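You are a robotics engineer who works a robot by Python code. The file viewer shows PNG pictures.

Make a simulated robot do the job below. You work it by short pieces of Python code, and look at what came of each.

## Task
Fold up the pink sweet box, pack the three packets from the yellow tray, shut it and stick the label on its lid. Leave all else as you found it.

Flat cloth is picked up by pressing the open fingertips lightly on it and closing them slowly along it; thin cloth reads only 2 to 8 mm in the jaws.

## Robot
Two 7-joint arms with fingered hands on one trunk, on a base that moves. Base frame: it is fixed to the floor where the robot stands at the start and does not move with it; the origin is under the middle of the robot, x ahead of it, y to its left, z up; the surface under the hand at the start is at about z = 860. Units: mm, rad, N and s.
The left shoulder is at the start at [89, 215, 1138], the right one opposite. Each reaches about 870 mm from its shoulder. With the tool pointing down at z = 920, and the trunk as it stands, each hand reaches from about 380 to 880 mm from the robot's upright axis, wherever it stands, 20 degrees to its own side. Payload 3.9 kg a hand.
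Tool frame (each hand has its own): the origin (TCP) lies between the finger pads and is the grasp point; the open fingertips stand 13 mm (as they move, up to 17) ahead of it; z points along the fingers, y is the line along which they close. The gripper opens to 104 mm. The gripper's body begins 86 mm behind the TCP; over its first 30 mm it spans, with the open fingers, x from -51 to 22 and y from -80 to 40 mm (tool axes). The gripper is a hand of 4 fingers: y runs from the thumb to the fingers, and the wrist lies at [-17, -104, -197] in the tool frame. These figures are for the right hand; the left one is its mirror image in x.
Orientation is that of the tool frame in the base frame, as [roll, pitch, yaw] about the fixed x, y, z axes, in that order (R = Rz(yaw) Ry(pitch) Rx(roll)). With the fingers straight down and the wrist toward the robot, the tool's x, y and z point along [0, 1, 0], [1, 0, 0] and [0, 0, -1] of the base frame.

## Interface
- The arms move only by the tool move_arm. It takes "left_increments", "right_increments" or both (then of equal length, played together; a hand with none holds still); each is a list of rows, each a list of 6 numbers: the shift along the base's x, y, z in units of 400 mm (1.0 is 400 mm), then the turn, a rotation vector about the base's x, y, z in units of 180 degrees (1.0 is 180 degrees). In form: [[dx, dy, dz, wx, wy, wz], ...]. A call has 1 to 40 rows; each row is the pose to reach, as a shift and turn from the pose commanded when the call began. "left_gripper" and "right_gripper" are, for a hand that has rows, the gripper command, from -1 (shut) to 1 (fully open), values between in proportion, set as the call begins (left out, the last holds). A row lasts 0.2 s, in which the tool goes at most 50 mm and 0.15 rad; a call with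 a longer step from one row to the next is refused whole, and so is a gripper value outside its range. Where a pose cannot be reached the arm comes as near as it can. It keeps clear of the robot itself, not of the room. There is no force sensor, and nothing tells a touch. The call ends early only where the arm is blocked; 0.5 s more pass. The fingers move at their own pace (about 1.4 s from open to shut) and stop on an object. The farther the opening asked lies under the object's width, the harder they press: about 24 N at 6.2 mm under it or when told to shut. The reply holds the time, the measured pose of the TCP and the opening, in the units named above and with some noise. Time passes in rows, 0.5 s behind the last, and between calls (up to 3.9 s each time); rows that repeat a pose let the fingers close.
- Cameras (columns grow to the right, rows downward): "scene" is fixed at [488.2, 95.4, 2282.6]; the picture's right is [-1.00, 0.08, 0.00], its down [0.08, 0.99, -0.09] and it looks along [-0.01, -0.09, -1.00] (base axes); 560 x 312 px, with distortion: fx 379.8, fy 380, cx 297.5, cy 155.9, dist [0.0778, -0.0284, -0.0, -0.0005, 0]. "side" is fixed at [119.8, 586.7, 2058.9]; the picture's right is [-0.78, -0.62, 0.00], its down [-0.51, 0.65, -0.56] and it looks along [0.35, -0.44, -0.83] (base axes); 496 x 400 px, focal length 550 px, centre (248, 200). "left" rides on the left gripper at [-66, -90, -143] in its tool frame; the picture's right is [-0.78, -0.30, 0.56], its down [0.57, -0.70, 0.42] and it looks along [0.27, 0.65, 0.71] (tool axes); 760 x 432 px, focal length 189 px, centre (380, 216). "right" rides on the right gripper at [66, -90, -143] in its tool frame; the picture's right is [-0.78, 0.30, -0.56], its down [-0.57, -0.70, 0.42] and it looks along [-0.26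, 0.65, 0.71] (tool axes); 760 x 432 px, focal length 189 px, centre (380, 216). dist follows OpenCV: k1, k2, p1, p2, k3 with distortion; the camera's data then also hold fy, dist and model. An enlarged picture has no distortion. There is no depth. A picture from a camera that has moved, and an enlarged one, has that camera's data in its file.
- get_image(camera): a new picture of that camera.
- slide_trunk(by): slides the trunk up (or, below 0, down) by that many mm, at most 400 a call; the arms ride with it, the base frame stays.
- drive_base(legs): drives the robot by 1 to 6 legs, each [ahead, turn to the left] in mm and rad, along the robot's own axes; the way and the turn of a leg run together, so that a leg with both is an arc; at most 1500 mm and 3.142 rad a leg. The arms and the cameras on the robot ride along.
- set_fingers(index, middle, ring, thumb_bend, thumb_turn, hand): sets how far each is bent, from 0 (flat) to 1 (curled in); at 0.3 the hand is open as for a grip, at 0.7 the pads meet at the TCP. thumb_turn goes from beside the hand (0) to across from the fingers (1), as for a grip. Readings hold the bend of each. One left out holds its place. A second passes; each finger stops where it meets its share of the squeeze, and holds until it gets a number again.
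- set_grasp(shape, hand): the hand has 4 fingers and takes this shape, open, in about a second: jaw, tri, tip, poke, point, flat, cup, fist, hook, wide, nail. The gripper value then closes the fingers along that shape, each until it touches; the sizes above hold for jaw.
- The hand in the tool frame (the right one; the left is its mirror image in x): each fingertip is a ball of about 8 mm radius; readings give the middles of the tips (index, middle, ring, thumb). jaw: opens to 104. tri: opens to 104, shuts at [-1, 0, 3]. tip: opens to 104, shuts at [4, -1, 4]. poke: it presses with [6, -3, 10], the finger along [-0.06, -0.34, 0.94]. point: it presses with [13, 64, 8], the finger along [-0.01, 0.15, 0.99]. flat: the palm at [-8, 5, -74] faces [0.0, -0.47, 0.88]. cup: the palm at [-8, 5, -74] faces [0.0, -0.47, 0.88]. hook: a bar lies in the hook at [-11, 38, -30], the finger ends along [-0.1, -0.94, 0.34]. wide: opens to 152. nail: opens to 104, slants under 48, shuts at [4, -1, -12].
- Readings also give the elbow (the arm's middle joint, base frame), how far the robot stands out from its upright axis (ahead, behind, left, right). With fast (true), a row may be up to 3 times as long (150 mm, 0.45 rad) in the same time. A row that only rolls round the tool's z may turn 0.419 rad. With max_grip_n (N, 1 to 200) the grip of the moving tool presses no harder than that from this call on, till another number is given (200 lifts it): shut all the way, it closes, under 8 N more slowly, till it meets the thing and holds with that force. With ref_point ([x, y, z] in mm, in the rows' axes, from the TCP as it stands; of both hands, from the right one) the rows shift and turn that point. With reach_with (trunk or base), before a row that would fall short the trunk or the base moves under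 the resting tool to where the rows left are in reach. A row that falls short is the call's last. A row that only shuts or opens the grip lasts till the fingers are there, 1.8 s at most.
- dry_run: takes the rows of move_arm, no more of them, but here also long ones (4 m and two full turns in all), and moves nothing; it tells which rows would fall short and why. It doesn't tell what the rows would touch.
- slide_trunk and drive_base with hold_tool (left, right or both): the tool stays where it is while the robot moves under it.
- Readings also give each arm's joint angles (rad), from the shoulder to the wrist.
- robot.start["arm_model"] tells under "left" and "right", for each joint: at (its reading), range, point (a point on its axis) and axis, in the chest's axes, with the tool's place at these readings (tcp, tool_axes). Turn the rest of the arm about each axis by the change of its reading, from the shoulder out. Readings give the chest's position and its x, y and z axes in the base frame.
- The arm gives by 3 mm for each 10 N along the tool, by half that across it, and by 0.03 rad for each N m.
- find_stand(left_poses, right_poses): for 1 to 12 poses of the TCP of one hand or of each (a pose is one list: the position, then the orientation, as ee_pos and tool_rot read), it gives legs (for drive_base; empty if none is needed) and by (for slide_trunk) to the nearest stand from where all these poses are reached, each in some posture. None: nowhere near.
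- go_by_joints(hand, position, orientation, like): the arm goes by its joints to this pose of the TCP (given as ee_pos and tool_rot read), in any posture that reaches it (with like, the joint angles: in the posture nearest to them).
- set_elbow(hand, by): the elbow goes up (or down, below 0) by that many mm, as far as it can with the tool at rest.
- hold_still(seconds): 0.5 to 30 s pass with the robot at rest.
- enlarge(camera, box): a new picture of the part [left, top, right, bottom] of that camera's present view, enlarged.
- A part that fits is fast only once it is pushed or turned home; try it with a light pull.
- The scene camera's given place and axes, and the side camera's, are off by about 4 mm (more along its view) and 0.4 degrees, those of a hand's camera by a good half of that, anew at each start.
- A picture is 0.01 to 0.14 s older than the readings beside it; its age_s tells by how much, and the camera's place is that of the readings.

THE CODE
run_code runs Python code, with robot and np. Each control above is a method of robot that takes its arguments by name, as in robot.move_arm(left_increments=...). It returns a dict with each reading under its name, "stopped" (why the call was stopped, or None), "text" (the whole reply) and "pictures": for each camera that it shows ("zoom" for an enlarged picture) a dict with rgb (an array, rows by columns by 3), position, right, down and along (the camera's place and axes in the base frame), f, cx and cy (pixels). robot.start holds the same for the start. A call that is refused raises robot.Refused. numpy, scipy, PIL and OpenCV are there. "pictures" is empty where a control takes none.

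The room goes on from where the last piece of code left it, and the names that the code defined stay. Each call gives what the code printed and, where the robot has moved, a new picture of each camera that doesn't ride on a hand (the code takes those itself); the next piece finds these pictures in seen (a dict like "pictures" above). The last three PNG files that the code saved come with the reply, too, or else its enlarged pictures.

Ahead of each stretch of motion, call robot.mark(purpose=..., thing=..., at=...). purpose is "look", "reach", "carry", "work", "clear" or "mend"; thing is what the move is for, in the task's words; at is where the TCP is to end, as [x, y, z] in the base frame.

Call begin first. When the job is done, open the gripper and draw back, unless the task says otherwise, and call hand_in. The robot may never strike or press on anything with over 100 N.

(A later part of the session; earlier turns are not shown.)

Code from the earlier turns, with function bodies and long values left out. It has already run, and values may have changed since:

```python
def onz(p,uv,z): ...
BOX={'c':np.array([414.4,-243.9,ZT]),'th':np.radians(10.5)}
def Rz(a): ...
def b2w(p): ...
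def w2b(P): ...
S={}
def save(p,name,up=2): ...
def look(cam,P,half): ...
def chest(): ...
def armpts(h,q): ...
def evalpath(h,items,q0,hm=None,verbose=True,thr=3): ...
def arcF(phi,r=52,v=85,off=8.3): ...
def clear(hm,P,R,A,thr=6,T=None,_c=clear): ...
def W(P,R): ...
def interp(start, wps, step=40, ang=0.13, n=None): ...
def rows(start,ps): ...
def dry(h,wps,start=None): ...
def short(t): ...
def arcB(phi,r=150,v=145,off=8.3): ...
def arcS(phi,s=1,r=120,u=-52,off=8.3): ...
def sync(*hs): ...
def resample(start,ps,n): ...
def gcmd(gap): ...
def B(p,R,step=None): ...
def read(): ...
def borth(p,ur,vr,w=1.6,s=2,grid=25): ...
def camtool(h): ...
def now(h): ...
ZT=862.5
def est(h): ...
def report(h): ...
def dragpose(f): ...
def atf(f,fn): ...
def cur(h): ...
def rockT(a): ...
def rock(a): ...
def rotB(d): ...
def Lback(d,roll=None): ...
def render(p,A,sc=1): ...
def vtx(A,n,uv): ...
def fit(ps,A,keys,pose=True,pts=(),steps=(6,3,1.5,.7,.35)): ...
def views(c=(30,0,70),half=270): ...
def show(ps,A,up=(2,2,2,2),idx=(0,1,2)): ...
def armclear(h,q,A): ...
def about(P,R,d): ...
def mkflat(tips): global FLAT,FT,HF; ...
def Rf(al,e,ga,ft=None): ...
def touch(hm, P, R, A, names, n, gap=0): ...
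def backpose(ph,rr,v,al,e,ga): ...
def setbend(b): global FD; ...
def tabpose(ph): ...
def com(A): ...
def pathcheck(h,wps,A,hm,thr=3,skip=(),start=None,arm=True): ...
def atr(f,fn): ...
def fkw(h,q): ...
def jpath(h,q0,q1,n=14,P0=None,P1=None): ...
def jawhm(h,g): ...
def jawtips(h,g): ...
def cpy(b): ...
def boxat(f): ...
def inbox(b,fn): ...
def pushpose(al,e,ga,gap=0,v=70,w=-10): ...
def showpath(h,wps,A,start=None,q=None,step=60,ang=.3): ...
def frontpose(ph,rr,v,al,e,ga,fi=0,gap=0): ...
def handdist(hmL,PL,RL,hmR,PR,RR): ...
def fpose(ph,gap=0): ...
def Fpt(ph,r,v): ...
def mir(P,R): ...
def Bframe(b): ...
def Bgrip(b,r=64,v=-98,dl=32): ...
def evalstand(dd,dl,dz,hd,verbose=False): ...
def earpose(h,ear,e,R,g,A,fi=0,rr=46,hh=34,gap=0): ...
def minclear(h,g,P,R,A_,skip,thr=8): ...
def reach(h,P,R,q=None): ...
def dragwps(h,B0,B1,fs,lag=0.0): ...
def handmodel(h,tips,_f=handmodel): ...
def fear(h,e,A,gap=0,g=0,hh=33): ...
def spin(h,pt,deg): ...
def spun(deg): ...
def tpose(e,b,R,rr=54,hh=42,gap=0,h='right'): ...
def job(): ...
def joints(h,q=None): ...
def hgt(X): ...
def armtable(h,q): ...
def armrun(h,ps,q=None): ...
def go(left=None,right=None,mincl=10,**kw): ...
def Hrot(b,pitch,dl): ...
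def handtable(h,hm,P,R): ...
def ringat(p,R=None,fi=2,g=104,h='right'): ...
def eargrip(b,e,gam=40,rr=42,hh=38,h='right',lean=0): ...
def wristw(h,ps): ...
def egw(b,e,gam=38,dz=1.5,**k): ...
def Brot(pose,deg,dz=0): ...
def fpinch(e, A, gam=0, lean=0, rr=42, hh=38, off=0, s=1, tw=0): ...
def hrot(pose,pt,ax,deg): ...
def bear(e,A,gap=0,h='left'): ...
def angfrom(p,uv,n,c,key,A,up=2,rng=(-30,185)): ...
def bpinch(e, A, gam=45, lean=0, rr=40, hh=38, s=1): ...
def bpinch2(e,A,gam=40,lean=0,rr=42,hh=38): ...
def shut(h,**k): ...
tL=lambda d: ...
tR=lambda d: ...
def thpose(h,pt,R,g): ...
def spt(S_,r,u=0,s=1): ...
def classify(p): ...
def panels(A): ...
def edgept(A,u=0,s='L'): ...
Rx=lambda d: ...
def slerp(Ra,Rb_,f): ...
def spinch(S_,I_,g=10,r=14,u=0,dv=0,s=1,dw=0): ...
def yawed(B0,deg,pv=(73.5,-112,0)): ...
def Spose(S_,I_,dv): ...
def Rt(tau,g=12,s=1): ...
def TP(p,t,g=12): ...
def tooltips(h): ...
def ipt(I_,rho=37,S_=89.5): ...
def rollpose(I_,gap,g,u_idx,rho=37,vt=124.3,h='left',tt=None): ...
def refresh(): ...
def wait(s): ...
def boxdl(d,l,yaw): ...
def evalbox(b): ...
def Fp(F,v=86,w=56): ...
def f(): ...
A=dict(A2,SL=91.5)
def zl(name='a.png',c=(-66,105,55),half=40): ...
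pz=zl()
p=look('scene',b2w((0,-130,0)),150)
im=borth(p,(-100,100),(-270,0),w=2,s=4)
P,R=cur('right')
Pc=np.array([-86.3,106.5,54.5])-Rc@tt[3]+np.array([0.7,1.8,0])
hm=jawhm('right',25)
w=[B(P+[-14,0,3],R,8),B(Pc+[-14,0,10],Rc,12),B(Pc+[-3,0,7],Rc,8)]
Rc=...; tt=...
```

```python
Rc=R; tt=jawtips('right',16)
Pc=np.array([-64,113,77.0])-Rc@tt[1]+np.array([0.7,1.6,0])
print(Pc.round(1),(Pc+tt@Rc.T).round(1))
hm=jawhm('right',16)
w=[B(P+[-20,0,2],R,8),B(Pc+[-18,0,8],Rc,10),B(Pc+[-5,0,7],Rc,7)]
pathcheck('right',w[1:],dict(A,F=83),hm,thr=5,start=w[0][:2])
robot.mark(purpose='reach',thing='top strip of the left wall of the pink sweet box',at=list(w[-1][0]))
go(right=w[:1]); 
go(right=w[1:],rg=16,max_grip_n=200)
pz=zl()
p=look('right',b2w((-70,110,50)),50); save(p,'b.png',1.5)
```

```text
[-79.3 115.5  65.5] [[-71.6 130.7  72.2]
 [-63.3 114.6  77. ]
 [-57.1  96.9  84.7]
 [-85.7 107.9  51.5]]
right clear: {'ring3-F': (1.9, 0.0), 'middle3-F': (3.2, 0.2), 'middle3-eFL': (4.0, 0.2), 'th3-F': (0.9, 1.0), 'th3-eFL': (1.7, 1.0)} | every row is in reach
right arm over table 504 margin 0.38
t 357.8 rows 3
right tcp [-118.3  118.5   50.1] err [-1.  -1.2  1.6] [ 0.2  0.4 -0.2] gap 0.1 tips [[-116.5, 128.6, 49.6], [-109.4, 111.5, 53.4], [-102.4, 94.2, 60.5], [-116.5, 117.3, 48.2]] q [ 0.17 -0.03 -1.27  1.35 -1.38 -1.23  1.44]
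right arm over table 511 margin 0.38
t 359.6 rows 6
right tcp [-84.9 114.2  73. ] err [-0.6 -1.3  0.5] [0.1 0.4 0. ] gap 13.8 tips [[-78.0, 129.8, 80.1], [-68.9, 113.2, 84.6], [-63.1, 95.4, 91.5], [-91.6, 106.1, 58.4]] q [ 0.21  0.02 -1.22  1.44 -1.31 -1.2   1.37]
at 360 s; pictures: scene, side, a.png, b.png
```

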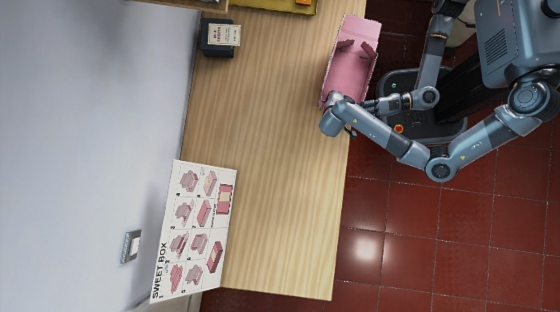

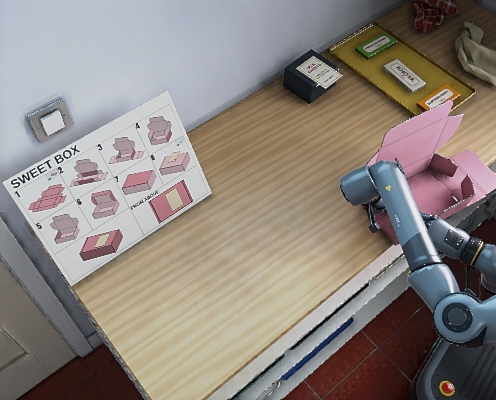

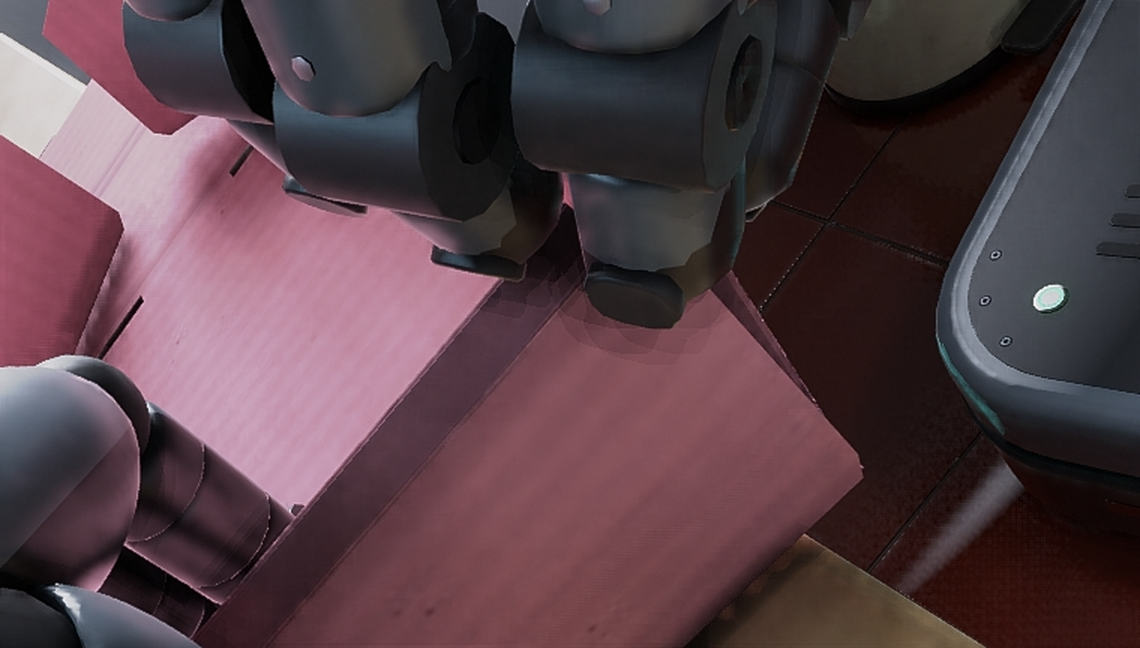

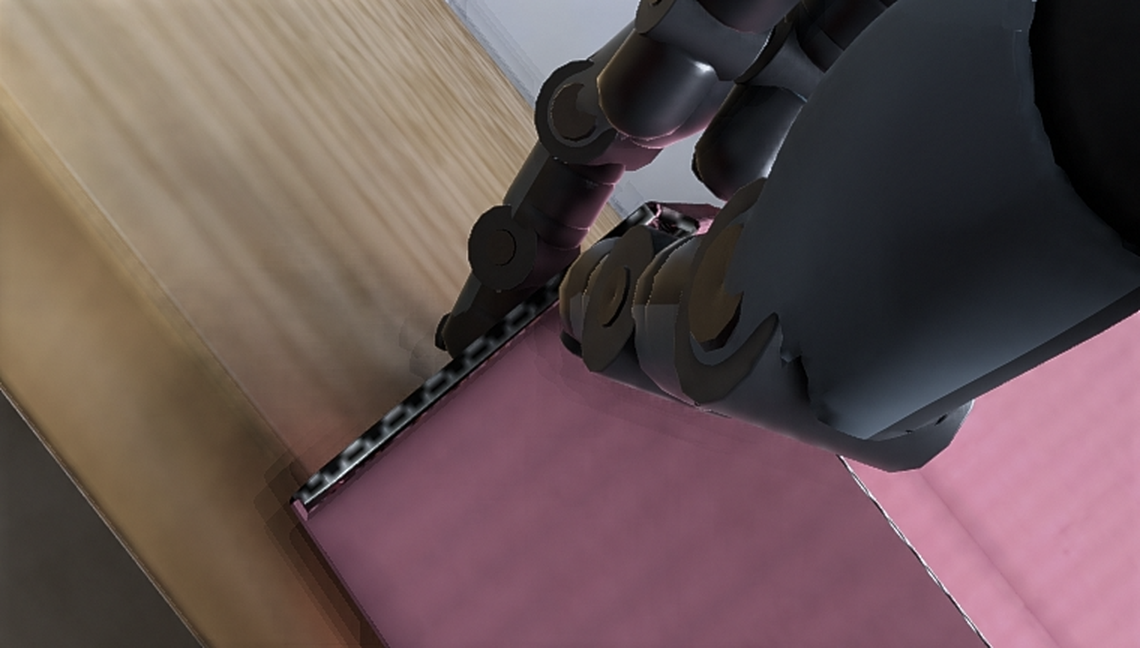

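```python
P,R=cur('left')
robot.mark(purpose='work',thing='left inner wall of the pink sweet box',at=list(b2w(P+[0,0,2.5])))
go(left=[B(P+[0,0,2.5],R,1.3)],lg=8.3,hold=2)
pz=zl()
p=look('right',b2w((-70,110,50)),50); save(p,'b.png',1.5)
ps=views((20,0,60),260); b_=cpy(BOX); A2=fit(ps,A,['B','F']); 
```

```text
left arm over table 134 margin 0.64
t 360.9 rows 4
left tcp [ 13.5 113.6  14.6] err [-1.8  0.4  0.3] [-0.4  0.1  0.1] gap 10.2 tips [[5.3, 101.7, 9.3], [23.3, 100.7, 12.8], [41.7, 99.1, 18.2], [14.7, 124.0, 12.7]] q [ 0.69  0.64 -0.71  1.49  1.48 -1.39 -1.45]
{'B': 90.0, 'lid': 0.0, 'wL': 17, 'wR': 0, 'tuck': 0, 'SL': 91.5, 'SR': 0, 'F': 83.6, 'eFL': 92, 'eFR': 56, 'eBR': 55, 'eBL': 92, 'IL': 180, 'roll': 0, 'pitch': 0.0} shift [ 2.5 -0.1  0. ] dth 0.62 edge u -42.3
at 361 s; pictures: scene, side, a.png, b.png
```

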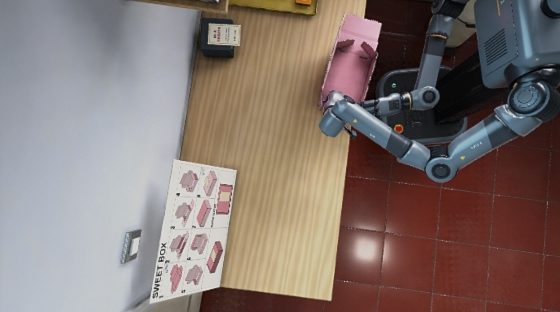

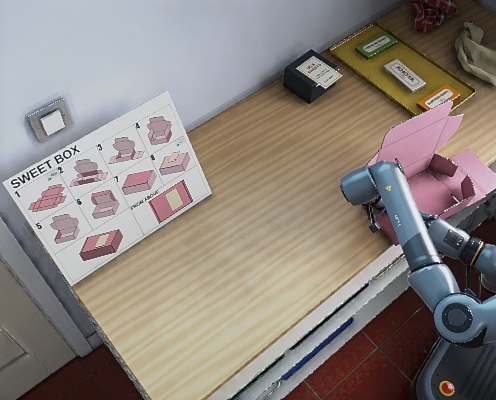

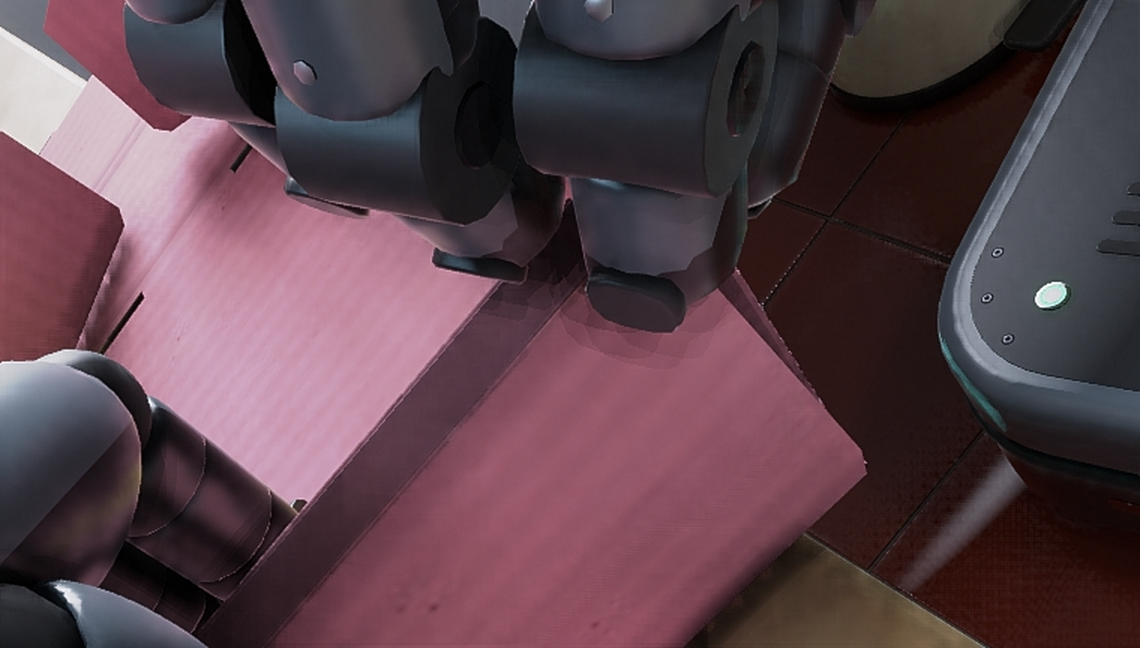

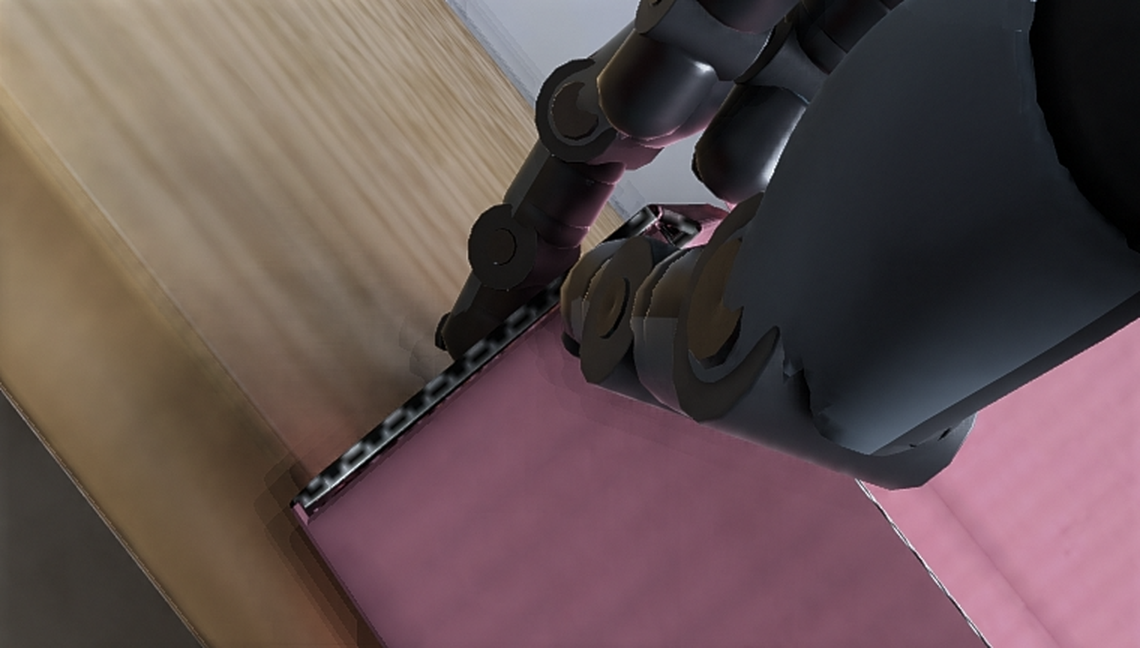

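```python
A=dict(A2)
for h in('left','right'):
    print(h,tooltips(h).round(1).tolist(),S[h+'_bend'],S[h+'_finger_gap'],S[h+'_fingertips']); report(h)
print(cur('left')[1].round(2))
print(S['text'][:1500])
```

```text
left [[-7.9, 12.7, 3.6], [10.5, 12.1, 3.0], [29.6, 12.0, 0.5], [-0.0, -10.4, 2.4]] [0.67, 0.68, 0.68, 0.67, 1.0] 10.2 [[-7.9, 12.7, 3.6], [10.5, 12.1, 3.0], [29.6, 12.0, 0.5], [0.0, -10.4, 2.4]]
left tcp [ 12.2 113.6  14.6] err [-1.8  0.4  0.3] [-0.4  0.1  0.1] gap 10.2 tips [[3.9, 101.8, 9.3], [21.9, 100.6, 12.8], [40.3, 98.8, 18.2], [13.6, 124.0, 12.7]] q [ 0.69  0.64 -0.71  1.49  1.48 -1.39 -1.45]
right [[8.4, 16.1, 3.4], [-11.0, 16.0, 3.9], [-30.6, 15.4, 0.3], [-0.1, -17.1, 2.1]] [0.63, 0.64, 0.64, 0.62, 1.0] 17.0 [[8.4, 16.1, 3.4], [-11.0, 16.0, 3.9], [-30.6, 15.4, 0.3], [-0.1, -17.1, 2.1]]
right tcp [-86.3 115.5  72.8] err [-0.8 -1.1  0.3] [ 0.1  0.5 -0.1] gap 17.0 tips [[-79.2, 130.9, 80.0], [-70.3, 114.3, 84.5], [-64.6, 96.5, 91.4], [-93.5, 107.7, 59.3]] q [ 0.2   0.02 -1.22  1.44 -1.31 -1.2   1.37]
[[ 0.98 -0.09  0.16]
 [-0.1  -0.99  0.04]
 [ 0.16 -0.05 -0.99]]
t: 360.9
left_ee_pos: [323.4, -201.1, 877.0]
left_tool_rot: [-3.096, -0.156, -0.483]
left_finger_gap: 10.2
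left_shape: jaw
left_bend: [0.67, 0.68, 0.68, 0.67, 1.0]
left_fingertips: [[-7.9, 12.7, 3.6], [10.5, 12.1, 3.0], [29.6, 12.0, 0.5], [0.0, -10.4, 2.4]]
left_joint angles: [0.689, 0.639, -0.709, 1.489, 1.485, -1.389, -1.454]
left_elbow: [38.5, 49.6, 1108.5]
right_ee_pos: [231.8, -162.3, 934.0]
right_tool_rot: [2.311, 0.257, 1.658]
right_finger_gap: 17.0
right_shape: jaw
right_bend: [0.63, 0.64, 0.64, 0.62, 1.0]
right_fingertips: [[8.4, 16.1, 3.4], [-11.0, 16.0, 3.9], [-30.6, 15.4, 0.3], [-0.1, -17.1, 2.1]]
right_joint angles: [0.204, 0.019, -1.218, 1.44, -1.314, -1.197, 1.37]
right_elbow: [-90.6, -506.0, 987.4]
left joints allow a turn about the tool's z of: [2.269, -1.047]
trunk travel left (down, up): [-723.0, 217.0]
robot x, y, heading: [-236.2, -309.4, 0.01]
stands out: [643.0, 240.0, 436.0, 285.0]
chest position: [-235.2, -309.9, 1270.9]
chest axes: [[1.0, 0.0089, -0.0001], [-0.0089, 1.0, 0.0], [0.0001, 0.0, 1.0]]
at 361 s; pictures: none, as the robot has not moved
```

```python
P,R=cur('right')
robot.mark(purpose='work',thing='front wall of the pink sweet box',at=list(b2w(P+[6,0,-3.5])))
go(right=[B(P+[6,0,-3.0],R,1.7)],hold=1); wait(0.5); report('left'); report('right')
pz=zl()
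p=look('right',b2w((-70,110,50)),50); save(p,'b.png',1.5)
```

```text
right arm over table 526 margin 0.42
t 362.4 rows 5
right tcp [-81.2 116.3  69.5] err [-1.7 -0.2 -0. ] [ 0.1  0.5 -0. ] gap 15.4 tips [[-74.2, 131.8, 76.6], [-65.3, 115.1, 81.1], [-59.6, 97.3, 88.0], [-88.4, 108.9, 55.5]] q [ 0.21  0.02 -1.21  1.43 -1.31 -1.19  1.38]
left tcp [ 11.8 113.2  14.6] err [-2.3  0.1  0.3] [-0.4  0.   0.2] gap 8.5 tips [[3.7, 102.8, 8.2], [21.5, 100.3, 12.7], [40.8, 97.2, 18.6], [14.1, 124.6, 12.8]] q [ 0.69  0.64 -0.71  1.49  1.49 -1.39 -1.45]
right tcp [-81.2 116.3  69.4] err [-1.7 -0.2 -0.1] [ 0.1  0.5 -0. ] gap 16.2 tips [[-74.1, 131.8, 76.6], [-65.2, 115.1, 81.1], [-59.5, 97.3, 88.0], [-88.3, 108.9, 55.4]] q [ 0.21  0.02 -1.21  1.43 -1.31 -1.19  1.38]
at 363 s; pictures: scene, side, a.png, b.png
```

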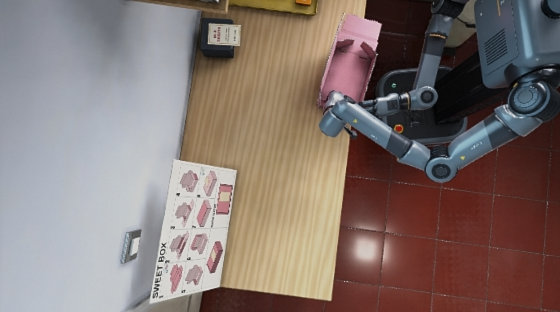

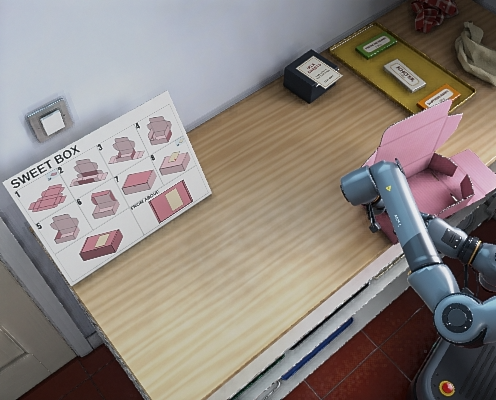

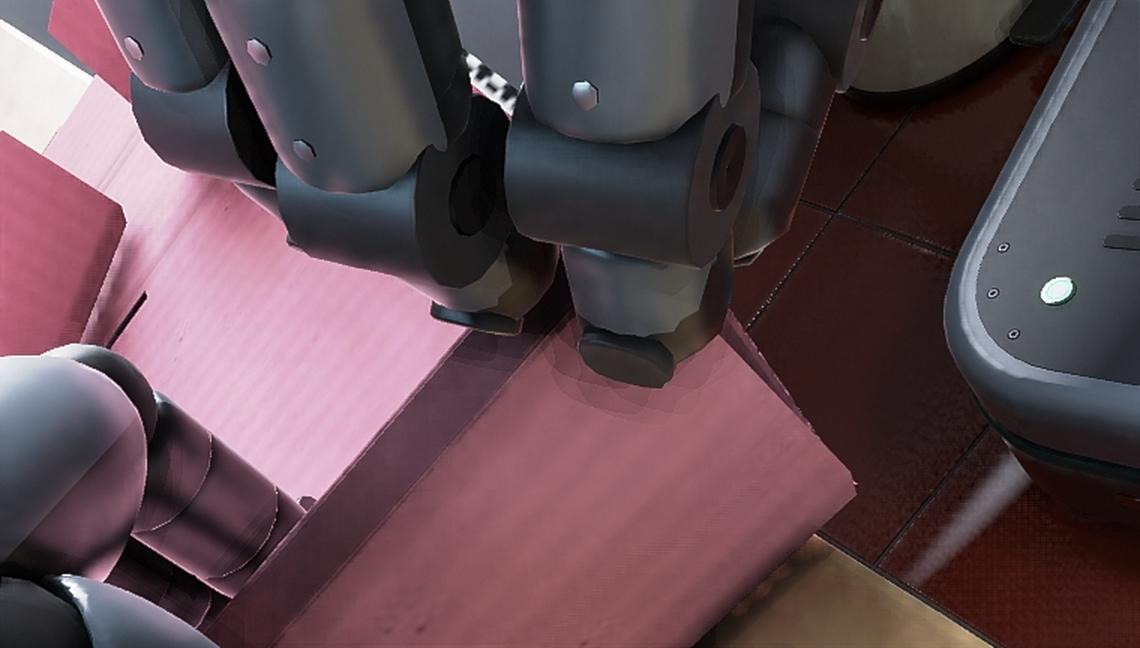

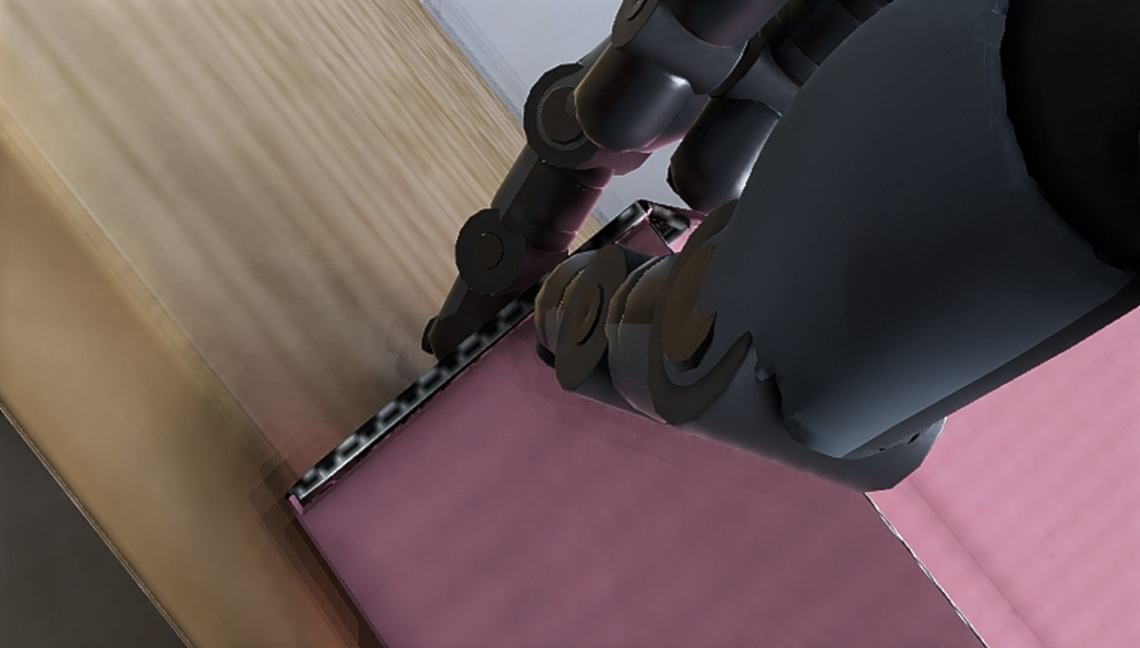

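```python
P,R=cur('left')
robot.mark(purpose='work',thing='left inner wall of the pink sweet box',at=list(b2w(P+[0,0,1.5])))
go(left=[B(P+[0,0,1.5],R,1)],lg=12.5,hold=2)
print(tooltips('left').round(1).tolist())
pz=zl()
p=look('right',b2w((-70,110,50)),50); save(p,'b.png',1.5)
ps=views((20,0,60),260); A2=fit(ps,A,['B','F']); 
```

```text
left arm over table 136 margin 0.64
t 364.2 rows 4
left tcp [ 12.2 113.3  15.1] err [-1.8  0.2 -0.7] [-0.4  0.   0.2] gap 10.1 tips [[3.3, 99.3, 9.6], [22.3, 98.8, 12.1], [41.2, 97.3, 19.1], [14.2, 126.7, 13.7]] q [ 0.69  0.64 -0.71  1.49  1.49 -1.39 -1.45]
[[-8.3, 15.0, 3.6], [10.8, 13.7, 4.2], [30.7, 13.1, 0.2], [0.5, -13.4, 2.2]]
{'B': 86.8, 'lid': 0.0, 'wL': 17, 'wR': 0, 'tuck': 0, 'SL': 91.5, 'SR': 0, 'F': 60.8, 'eFL': 92, 'eFR': 56, 'eBR': 55, 'eBL': 92, 'IL': 180, 'roll': 0, 'pitch': 0.0} shift [18. -0.  0.] dth -2.81 edge u -60.1
at 364 s; pictures: scene, side, a.png, b.png
```

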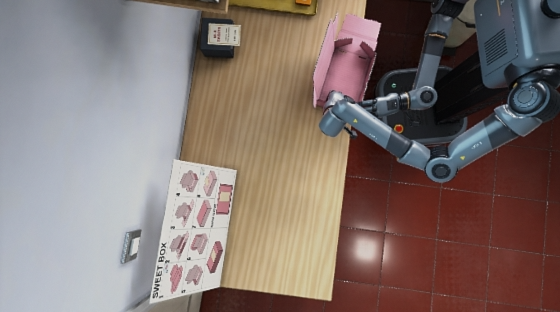

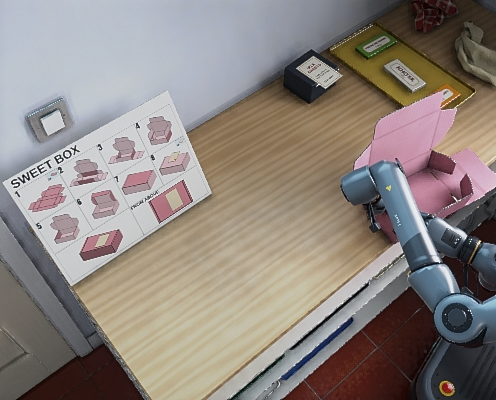

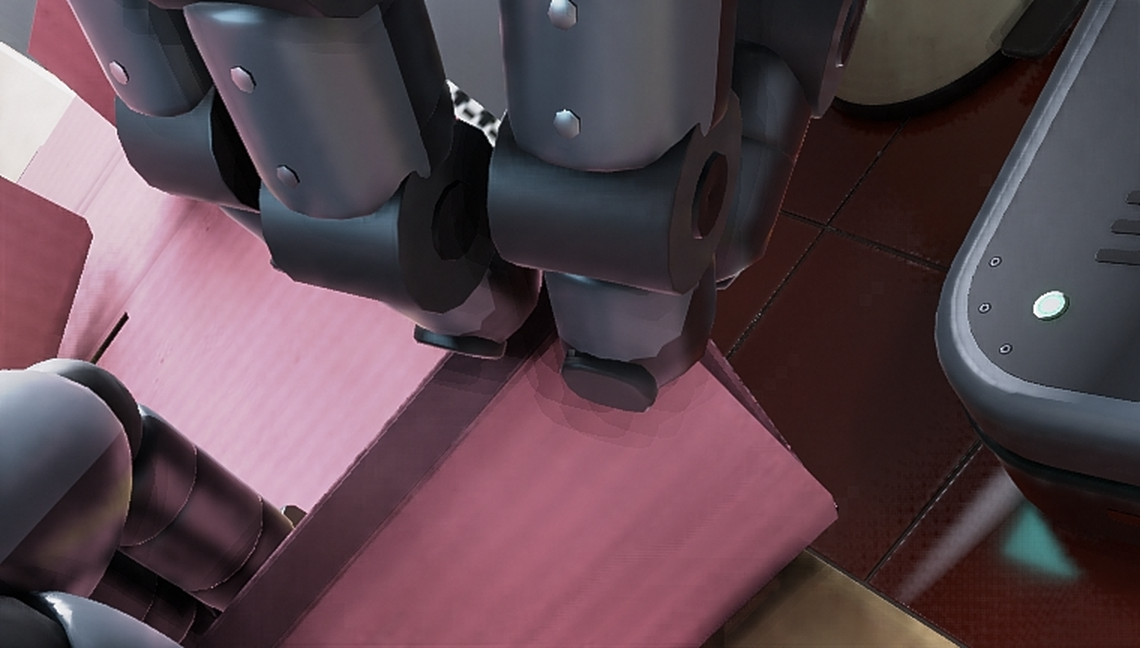

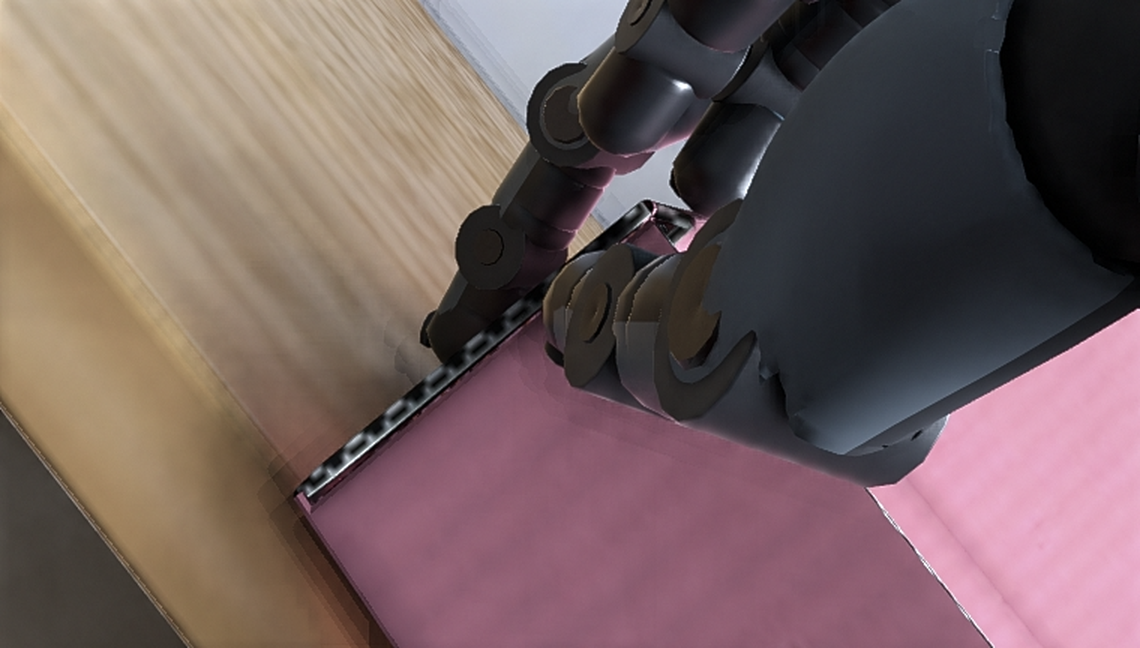

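```python
BOX['th']+=np.radians(2.81); BOX['c']=BOX['c']-Rz(BOX['th'])@np.array([17,0,0])
A2=fit(ps,dict(A,B=83,F=86),['B'],steps=(1.5,0.7,0.35)); 
show(ps,A2,idx=(0,2,3)); report('left'); report('right')
```

```text
{'B': 83.0, 'lid': 0.0, 'wL': 17, 'wR': 0, 'tuck': 0, 'SL': 91.5, 'SR': 0, 'F': 86, 'eFL': 92, 'eFR': 56, 'eBR': 55, 'eBL': 92, 'IL': 180, 'roll': 0, 'pitch': 0.0} shift [1.8 1.6 0. ] dth 0.0 edge u -45.4
left tcp [  9.4 111.7  15.1] err [-1.8  0.2 -0.7] [-0.4  0.   0.2] gap 10.1 tips [[0.4, 97.7, 9.6], [19.4, 97.2, 12.1], [38.4, 95.8, 19.1], [11.4, 125.1, 13.7]] q [ 0.69  0.64 -0.71  1.49  1.49 -1.39 -1.45]
right tcp [-83.  113.   69.6] err [-0.7 -1.9  0.1] [ 0.1  0.4 -0.3] gap 15.2 tips [[-75.9, 128.5, 76.8], [-67.1, 111.8, 81.3], [-61.5, 94.0, 88.2], [-88.9, 106.2, 56.3]] q [ 0.21  0.02 -1.21  1.43 -1.31 -1.19  1.38]
at 364 s; pictures: a.png, b.png, c.png
```

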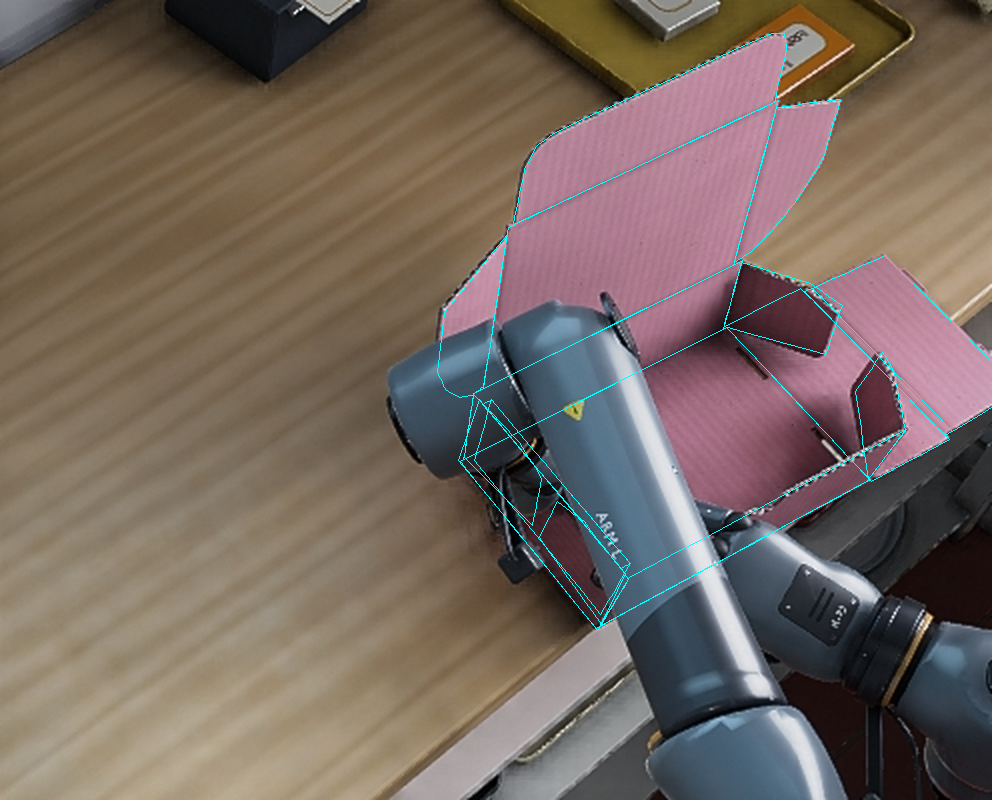

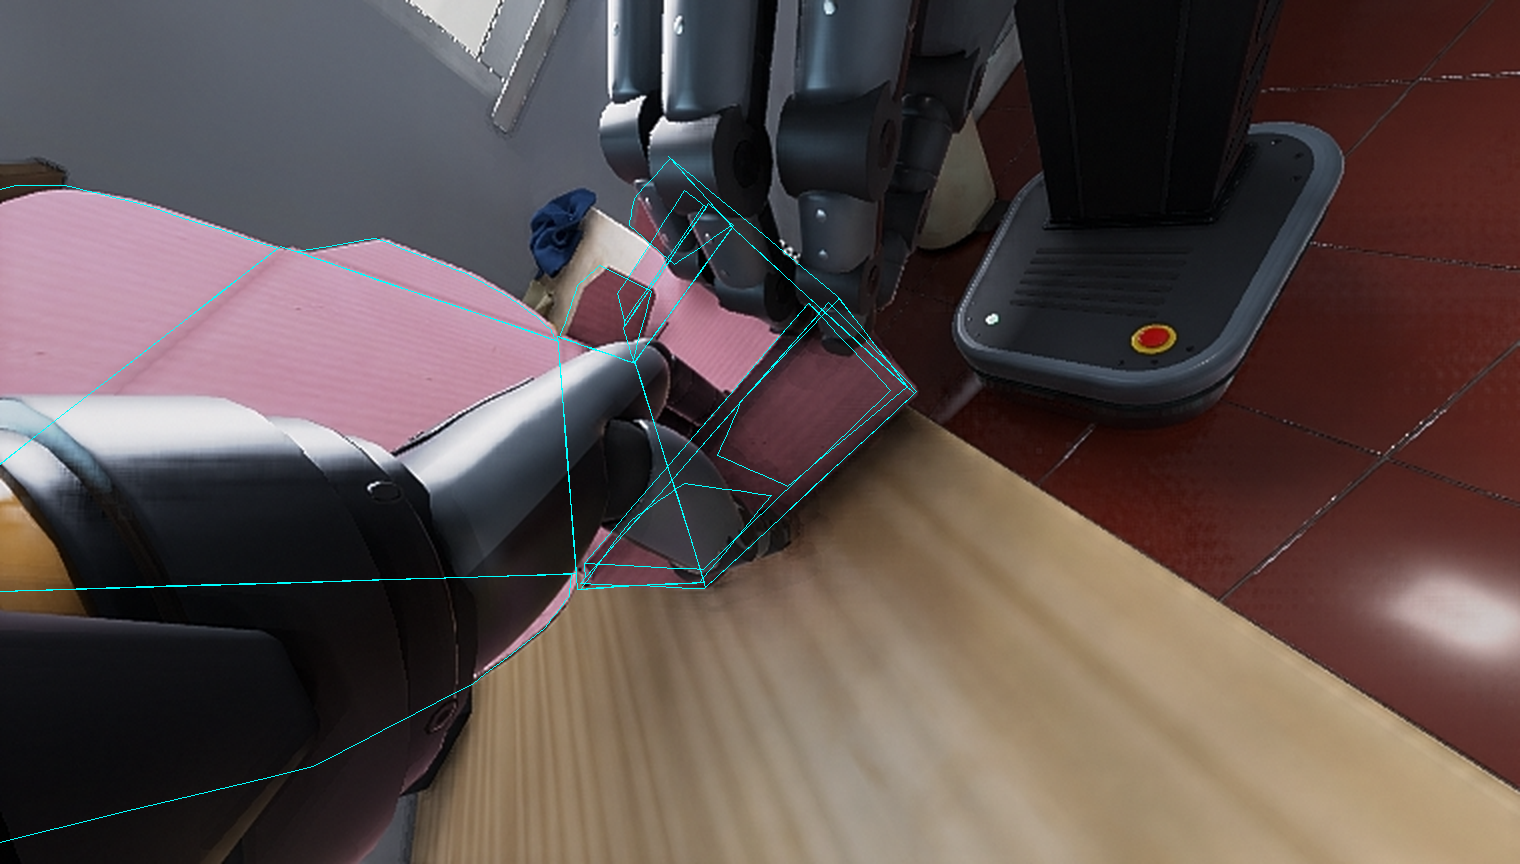

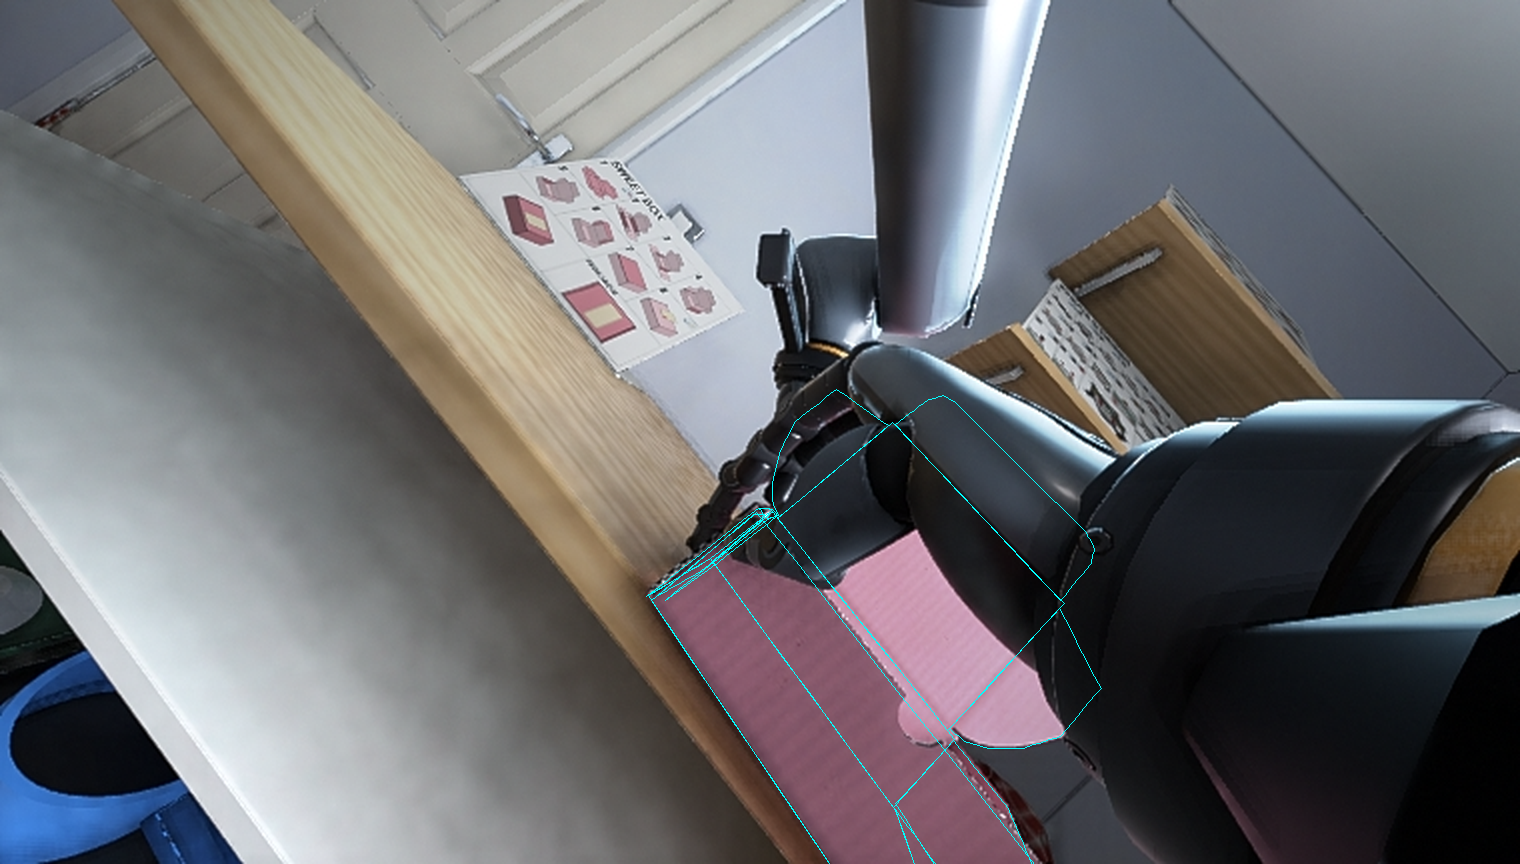

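```python
A=dict(A2)
PL_,RL_=cur('left'); P,R=cur('right')
robot.mark(purpose='work',thing='left inner wall tabs of the pink sweet box',at=list(b2w(P+[1.5,0,-6])))
go(left=[B(PL_+[0,0,0.5],RL_,1)],lg=8.0,hold=1); print(tooltips('left').round(1).tolist())
go(right=[B(P+[1.5,0.5,-6],R,1.5)],hold=1); report('left'); print(tooltips('right').round(1).tolist())
pz=zl()
p=look('right',b2w((-70,110,50)),50); save(p,'b.png',1.5)
ps=views((20,0,60),260); A2=fit(ps,A,['B'],steps=(1.5,0.7,0.35)); 
```

```text
left arm over table 137 margin 0.63
t 365.2 rows 2
left tcp [  9.6 112.3  14.7] err [-1.6  0.7 -1.6] [-0.4  0.   0.2] gap 11.4 tips [[0.9, 100.5, 10.1], [19.3, 99.5, 12.6], [37.9, 99.5, 18.7], [11.4, 123.4, 13.0]] q [ 0.69  0.64 -0.71  1.49  1.49 -1.39 -1.45]
[[-8.1, 12.7, 2.8], [10.4, 11.9, 3.3], [29.7, 10.0, 0.2], [0.4, -11.2, 2.4]]
right arm over table 520 margin 0.43
t 366.9 rows 6
right tcp [-82.1 115.3  65. ] err [-1.3 -0.2  1.5] [ 0.1  0.2 -0.2] gap 14.8 tips [[-75.0, 130.8, 72.2], [-66.0, 114.3, 77.5], [-60.6, 96.3, 83.7], [-88.2, 107.3, 50.8]] q [ 0.22  0.02 -1.21  1.41 -1.32 -1.18  1.4 ]
left tcp [  9.5 112.4  14.6] err [-1.7  0.8 -1.7] [-0.4  0.   0.2] gap 11.1 tips [[1.2, 98.9, 9.6], [19.7, 98.9, 12.9], [37.8, 99.6, 18.6], [11.3, 123.6, 12.8]] q [ 0.69  0.64 -0.71  1.49  1.48 -1.39 -1.45]
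[[8.4, 16.1, 3.4], [-11.1, 16.7, 3.6], [-30.6, 15.4, 0.3], [-0.6, -17.1, 3.3]]
{'B': 83.0, 'lid': 0.0, 'wL': 17, 'wR': 0, 'tuck': 0, 'SL': 91.5, 'SR': 0, 'F': 86, 'eFL': 92, 'eFR': 56, 'eBR': 55, 'eBL': 92, 'IL': 180, 'roll': 0, 'pitch': 0.0} shift [-0.7 -1.1  0. ] dth 0.0 edge u -44.5
at 367 s; pictures: scene, side, a.png, b.png
```

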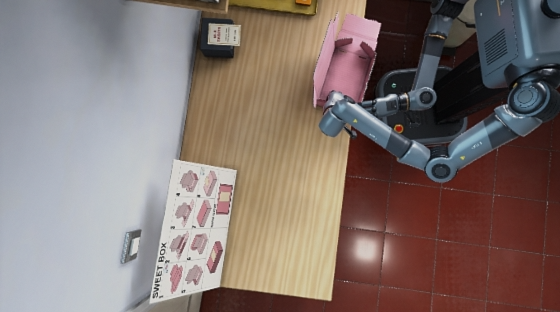

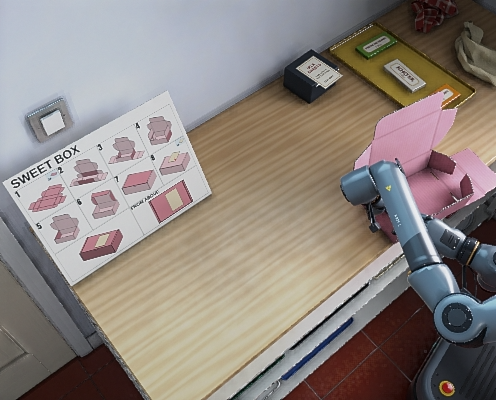

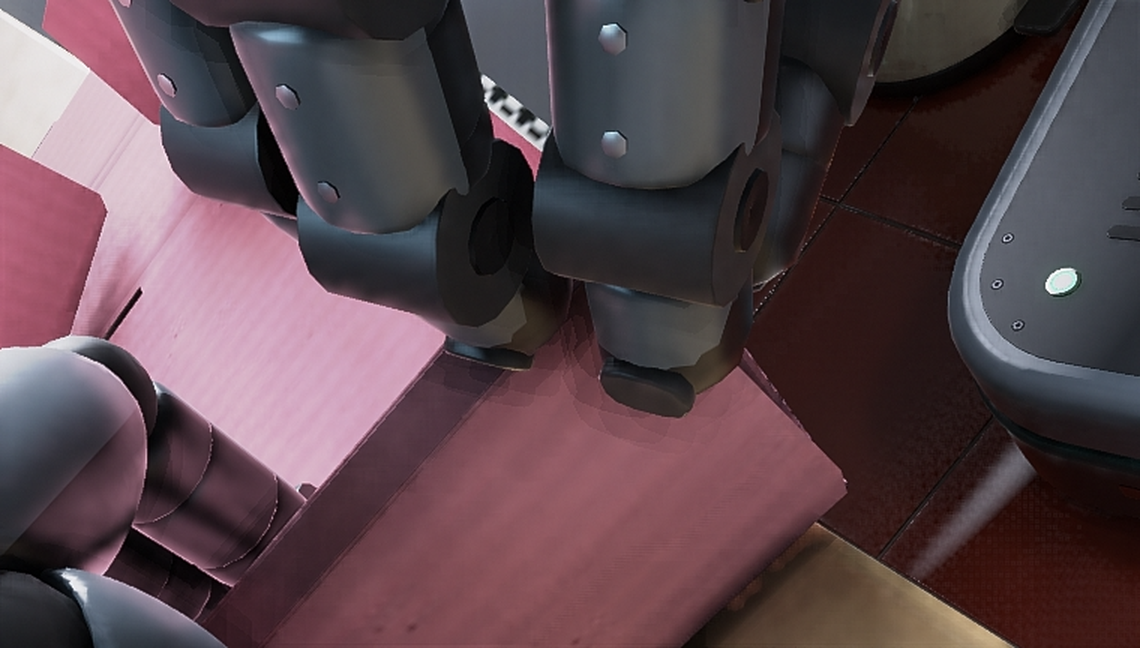

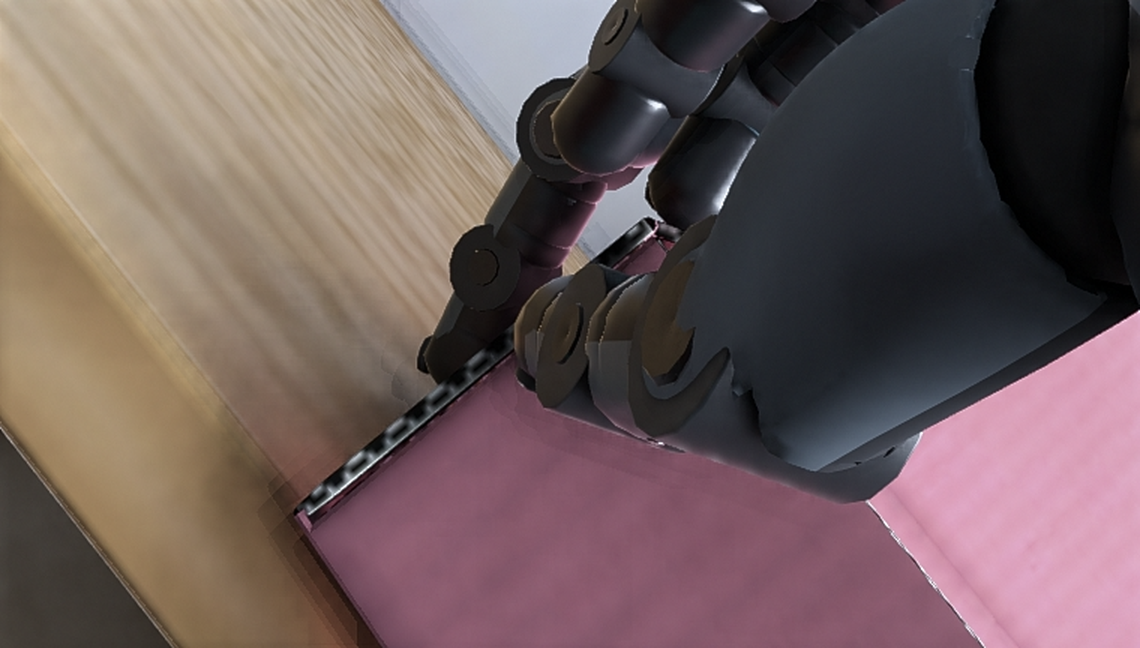

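```python
P,R=cur('right')
go(right=[B(P+[0,-2,-4],R,1.2)],hold=2); report('left'); print(tooltips('right').round(1).tolist())
pz=zl()
p=look('right',b2w((-70,110,60)),30); save(p,'b.png',1.5)
ps=views((20,0,60),260); A2=fit(ps,A,['B'],steps=(1.5,0.7,0.35)); 
```

```text
right arm over table 516 margin 0.43
t 368.6 rows 6
right tcp [-82.6 116.7  64.6] err [-2.5  2.1  5.1] [ 0.2 -0.2  0.3] gap 14.0 tips [[-75.7, 132.2, 71.9], [-64.2, 116.7, 77.2], [-61.1, 97.8, 83.4], [-88.5, 108.7, 50.3]] q [ 0.22  0.03 -1.22  1.41 -1.32 -1.18  1.41]
left tcp [  9.5 113.3  15.2] err [-2.3  0.6 -1.1] [-0.4  0.   0.2] gap 8.0 tips [[1.4, 99.8, 9.3], [20.0, 100.7, 14.0], [37.9, 100.5, 19.2], [12.2, 124.4, 12.7]] q [ 0.69  0.64 -0.71  1.49  1.48 -1.39 -1.45]
[[8.4, 16.1, 3.4], [-11.4, 18.4, 5.6], [-30.6, 15.4, 0.3], [-0.6, -17.1, 3.3]]
{'B': 83.0, 'lid': 0.0, 'wL': 17, 'wR': 0, 'tuck': 0, 'SL': 91.5, 'SR': 0, 'F': 86, 'eFL': 92, 'eFR': 56, 'eBR': 55, 'eBL': 92, 'IL': 180, 'roll': 0, 'pitch': 0.0} shift [-0.  0.  0.] dth 0.0 edge u -44.5
at 369 s; pictures: scene, side, a.png, b.png
```

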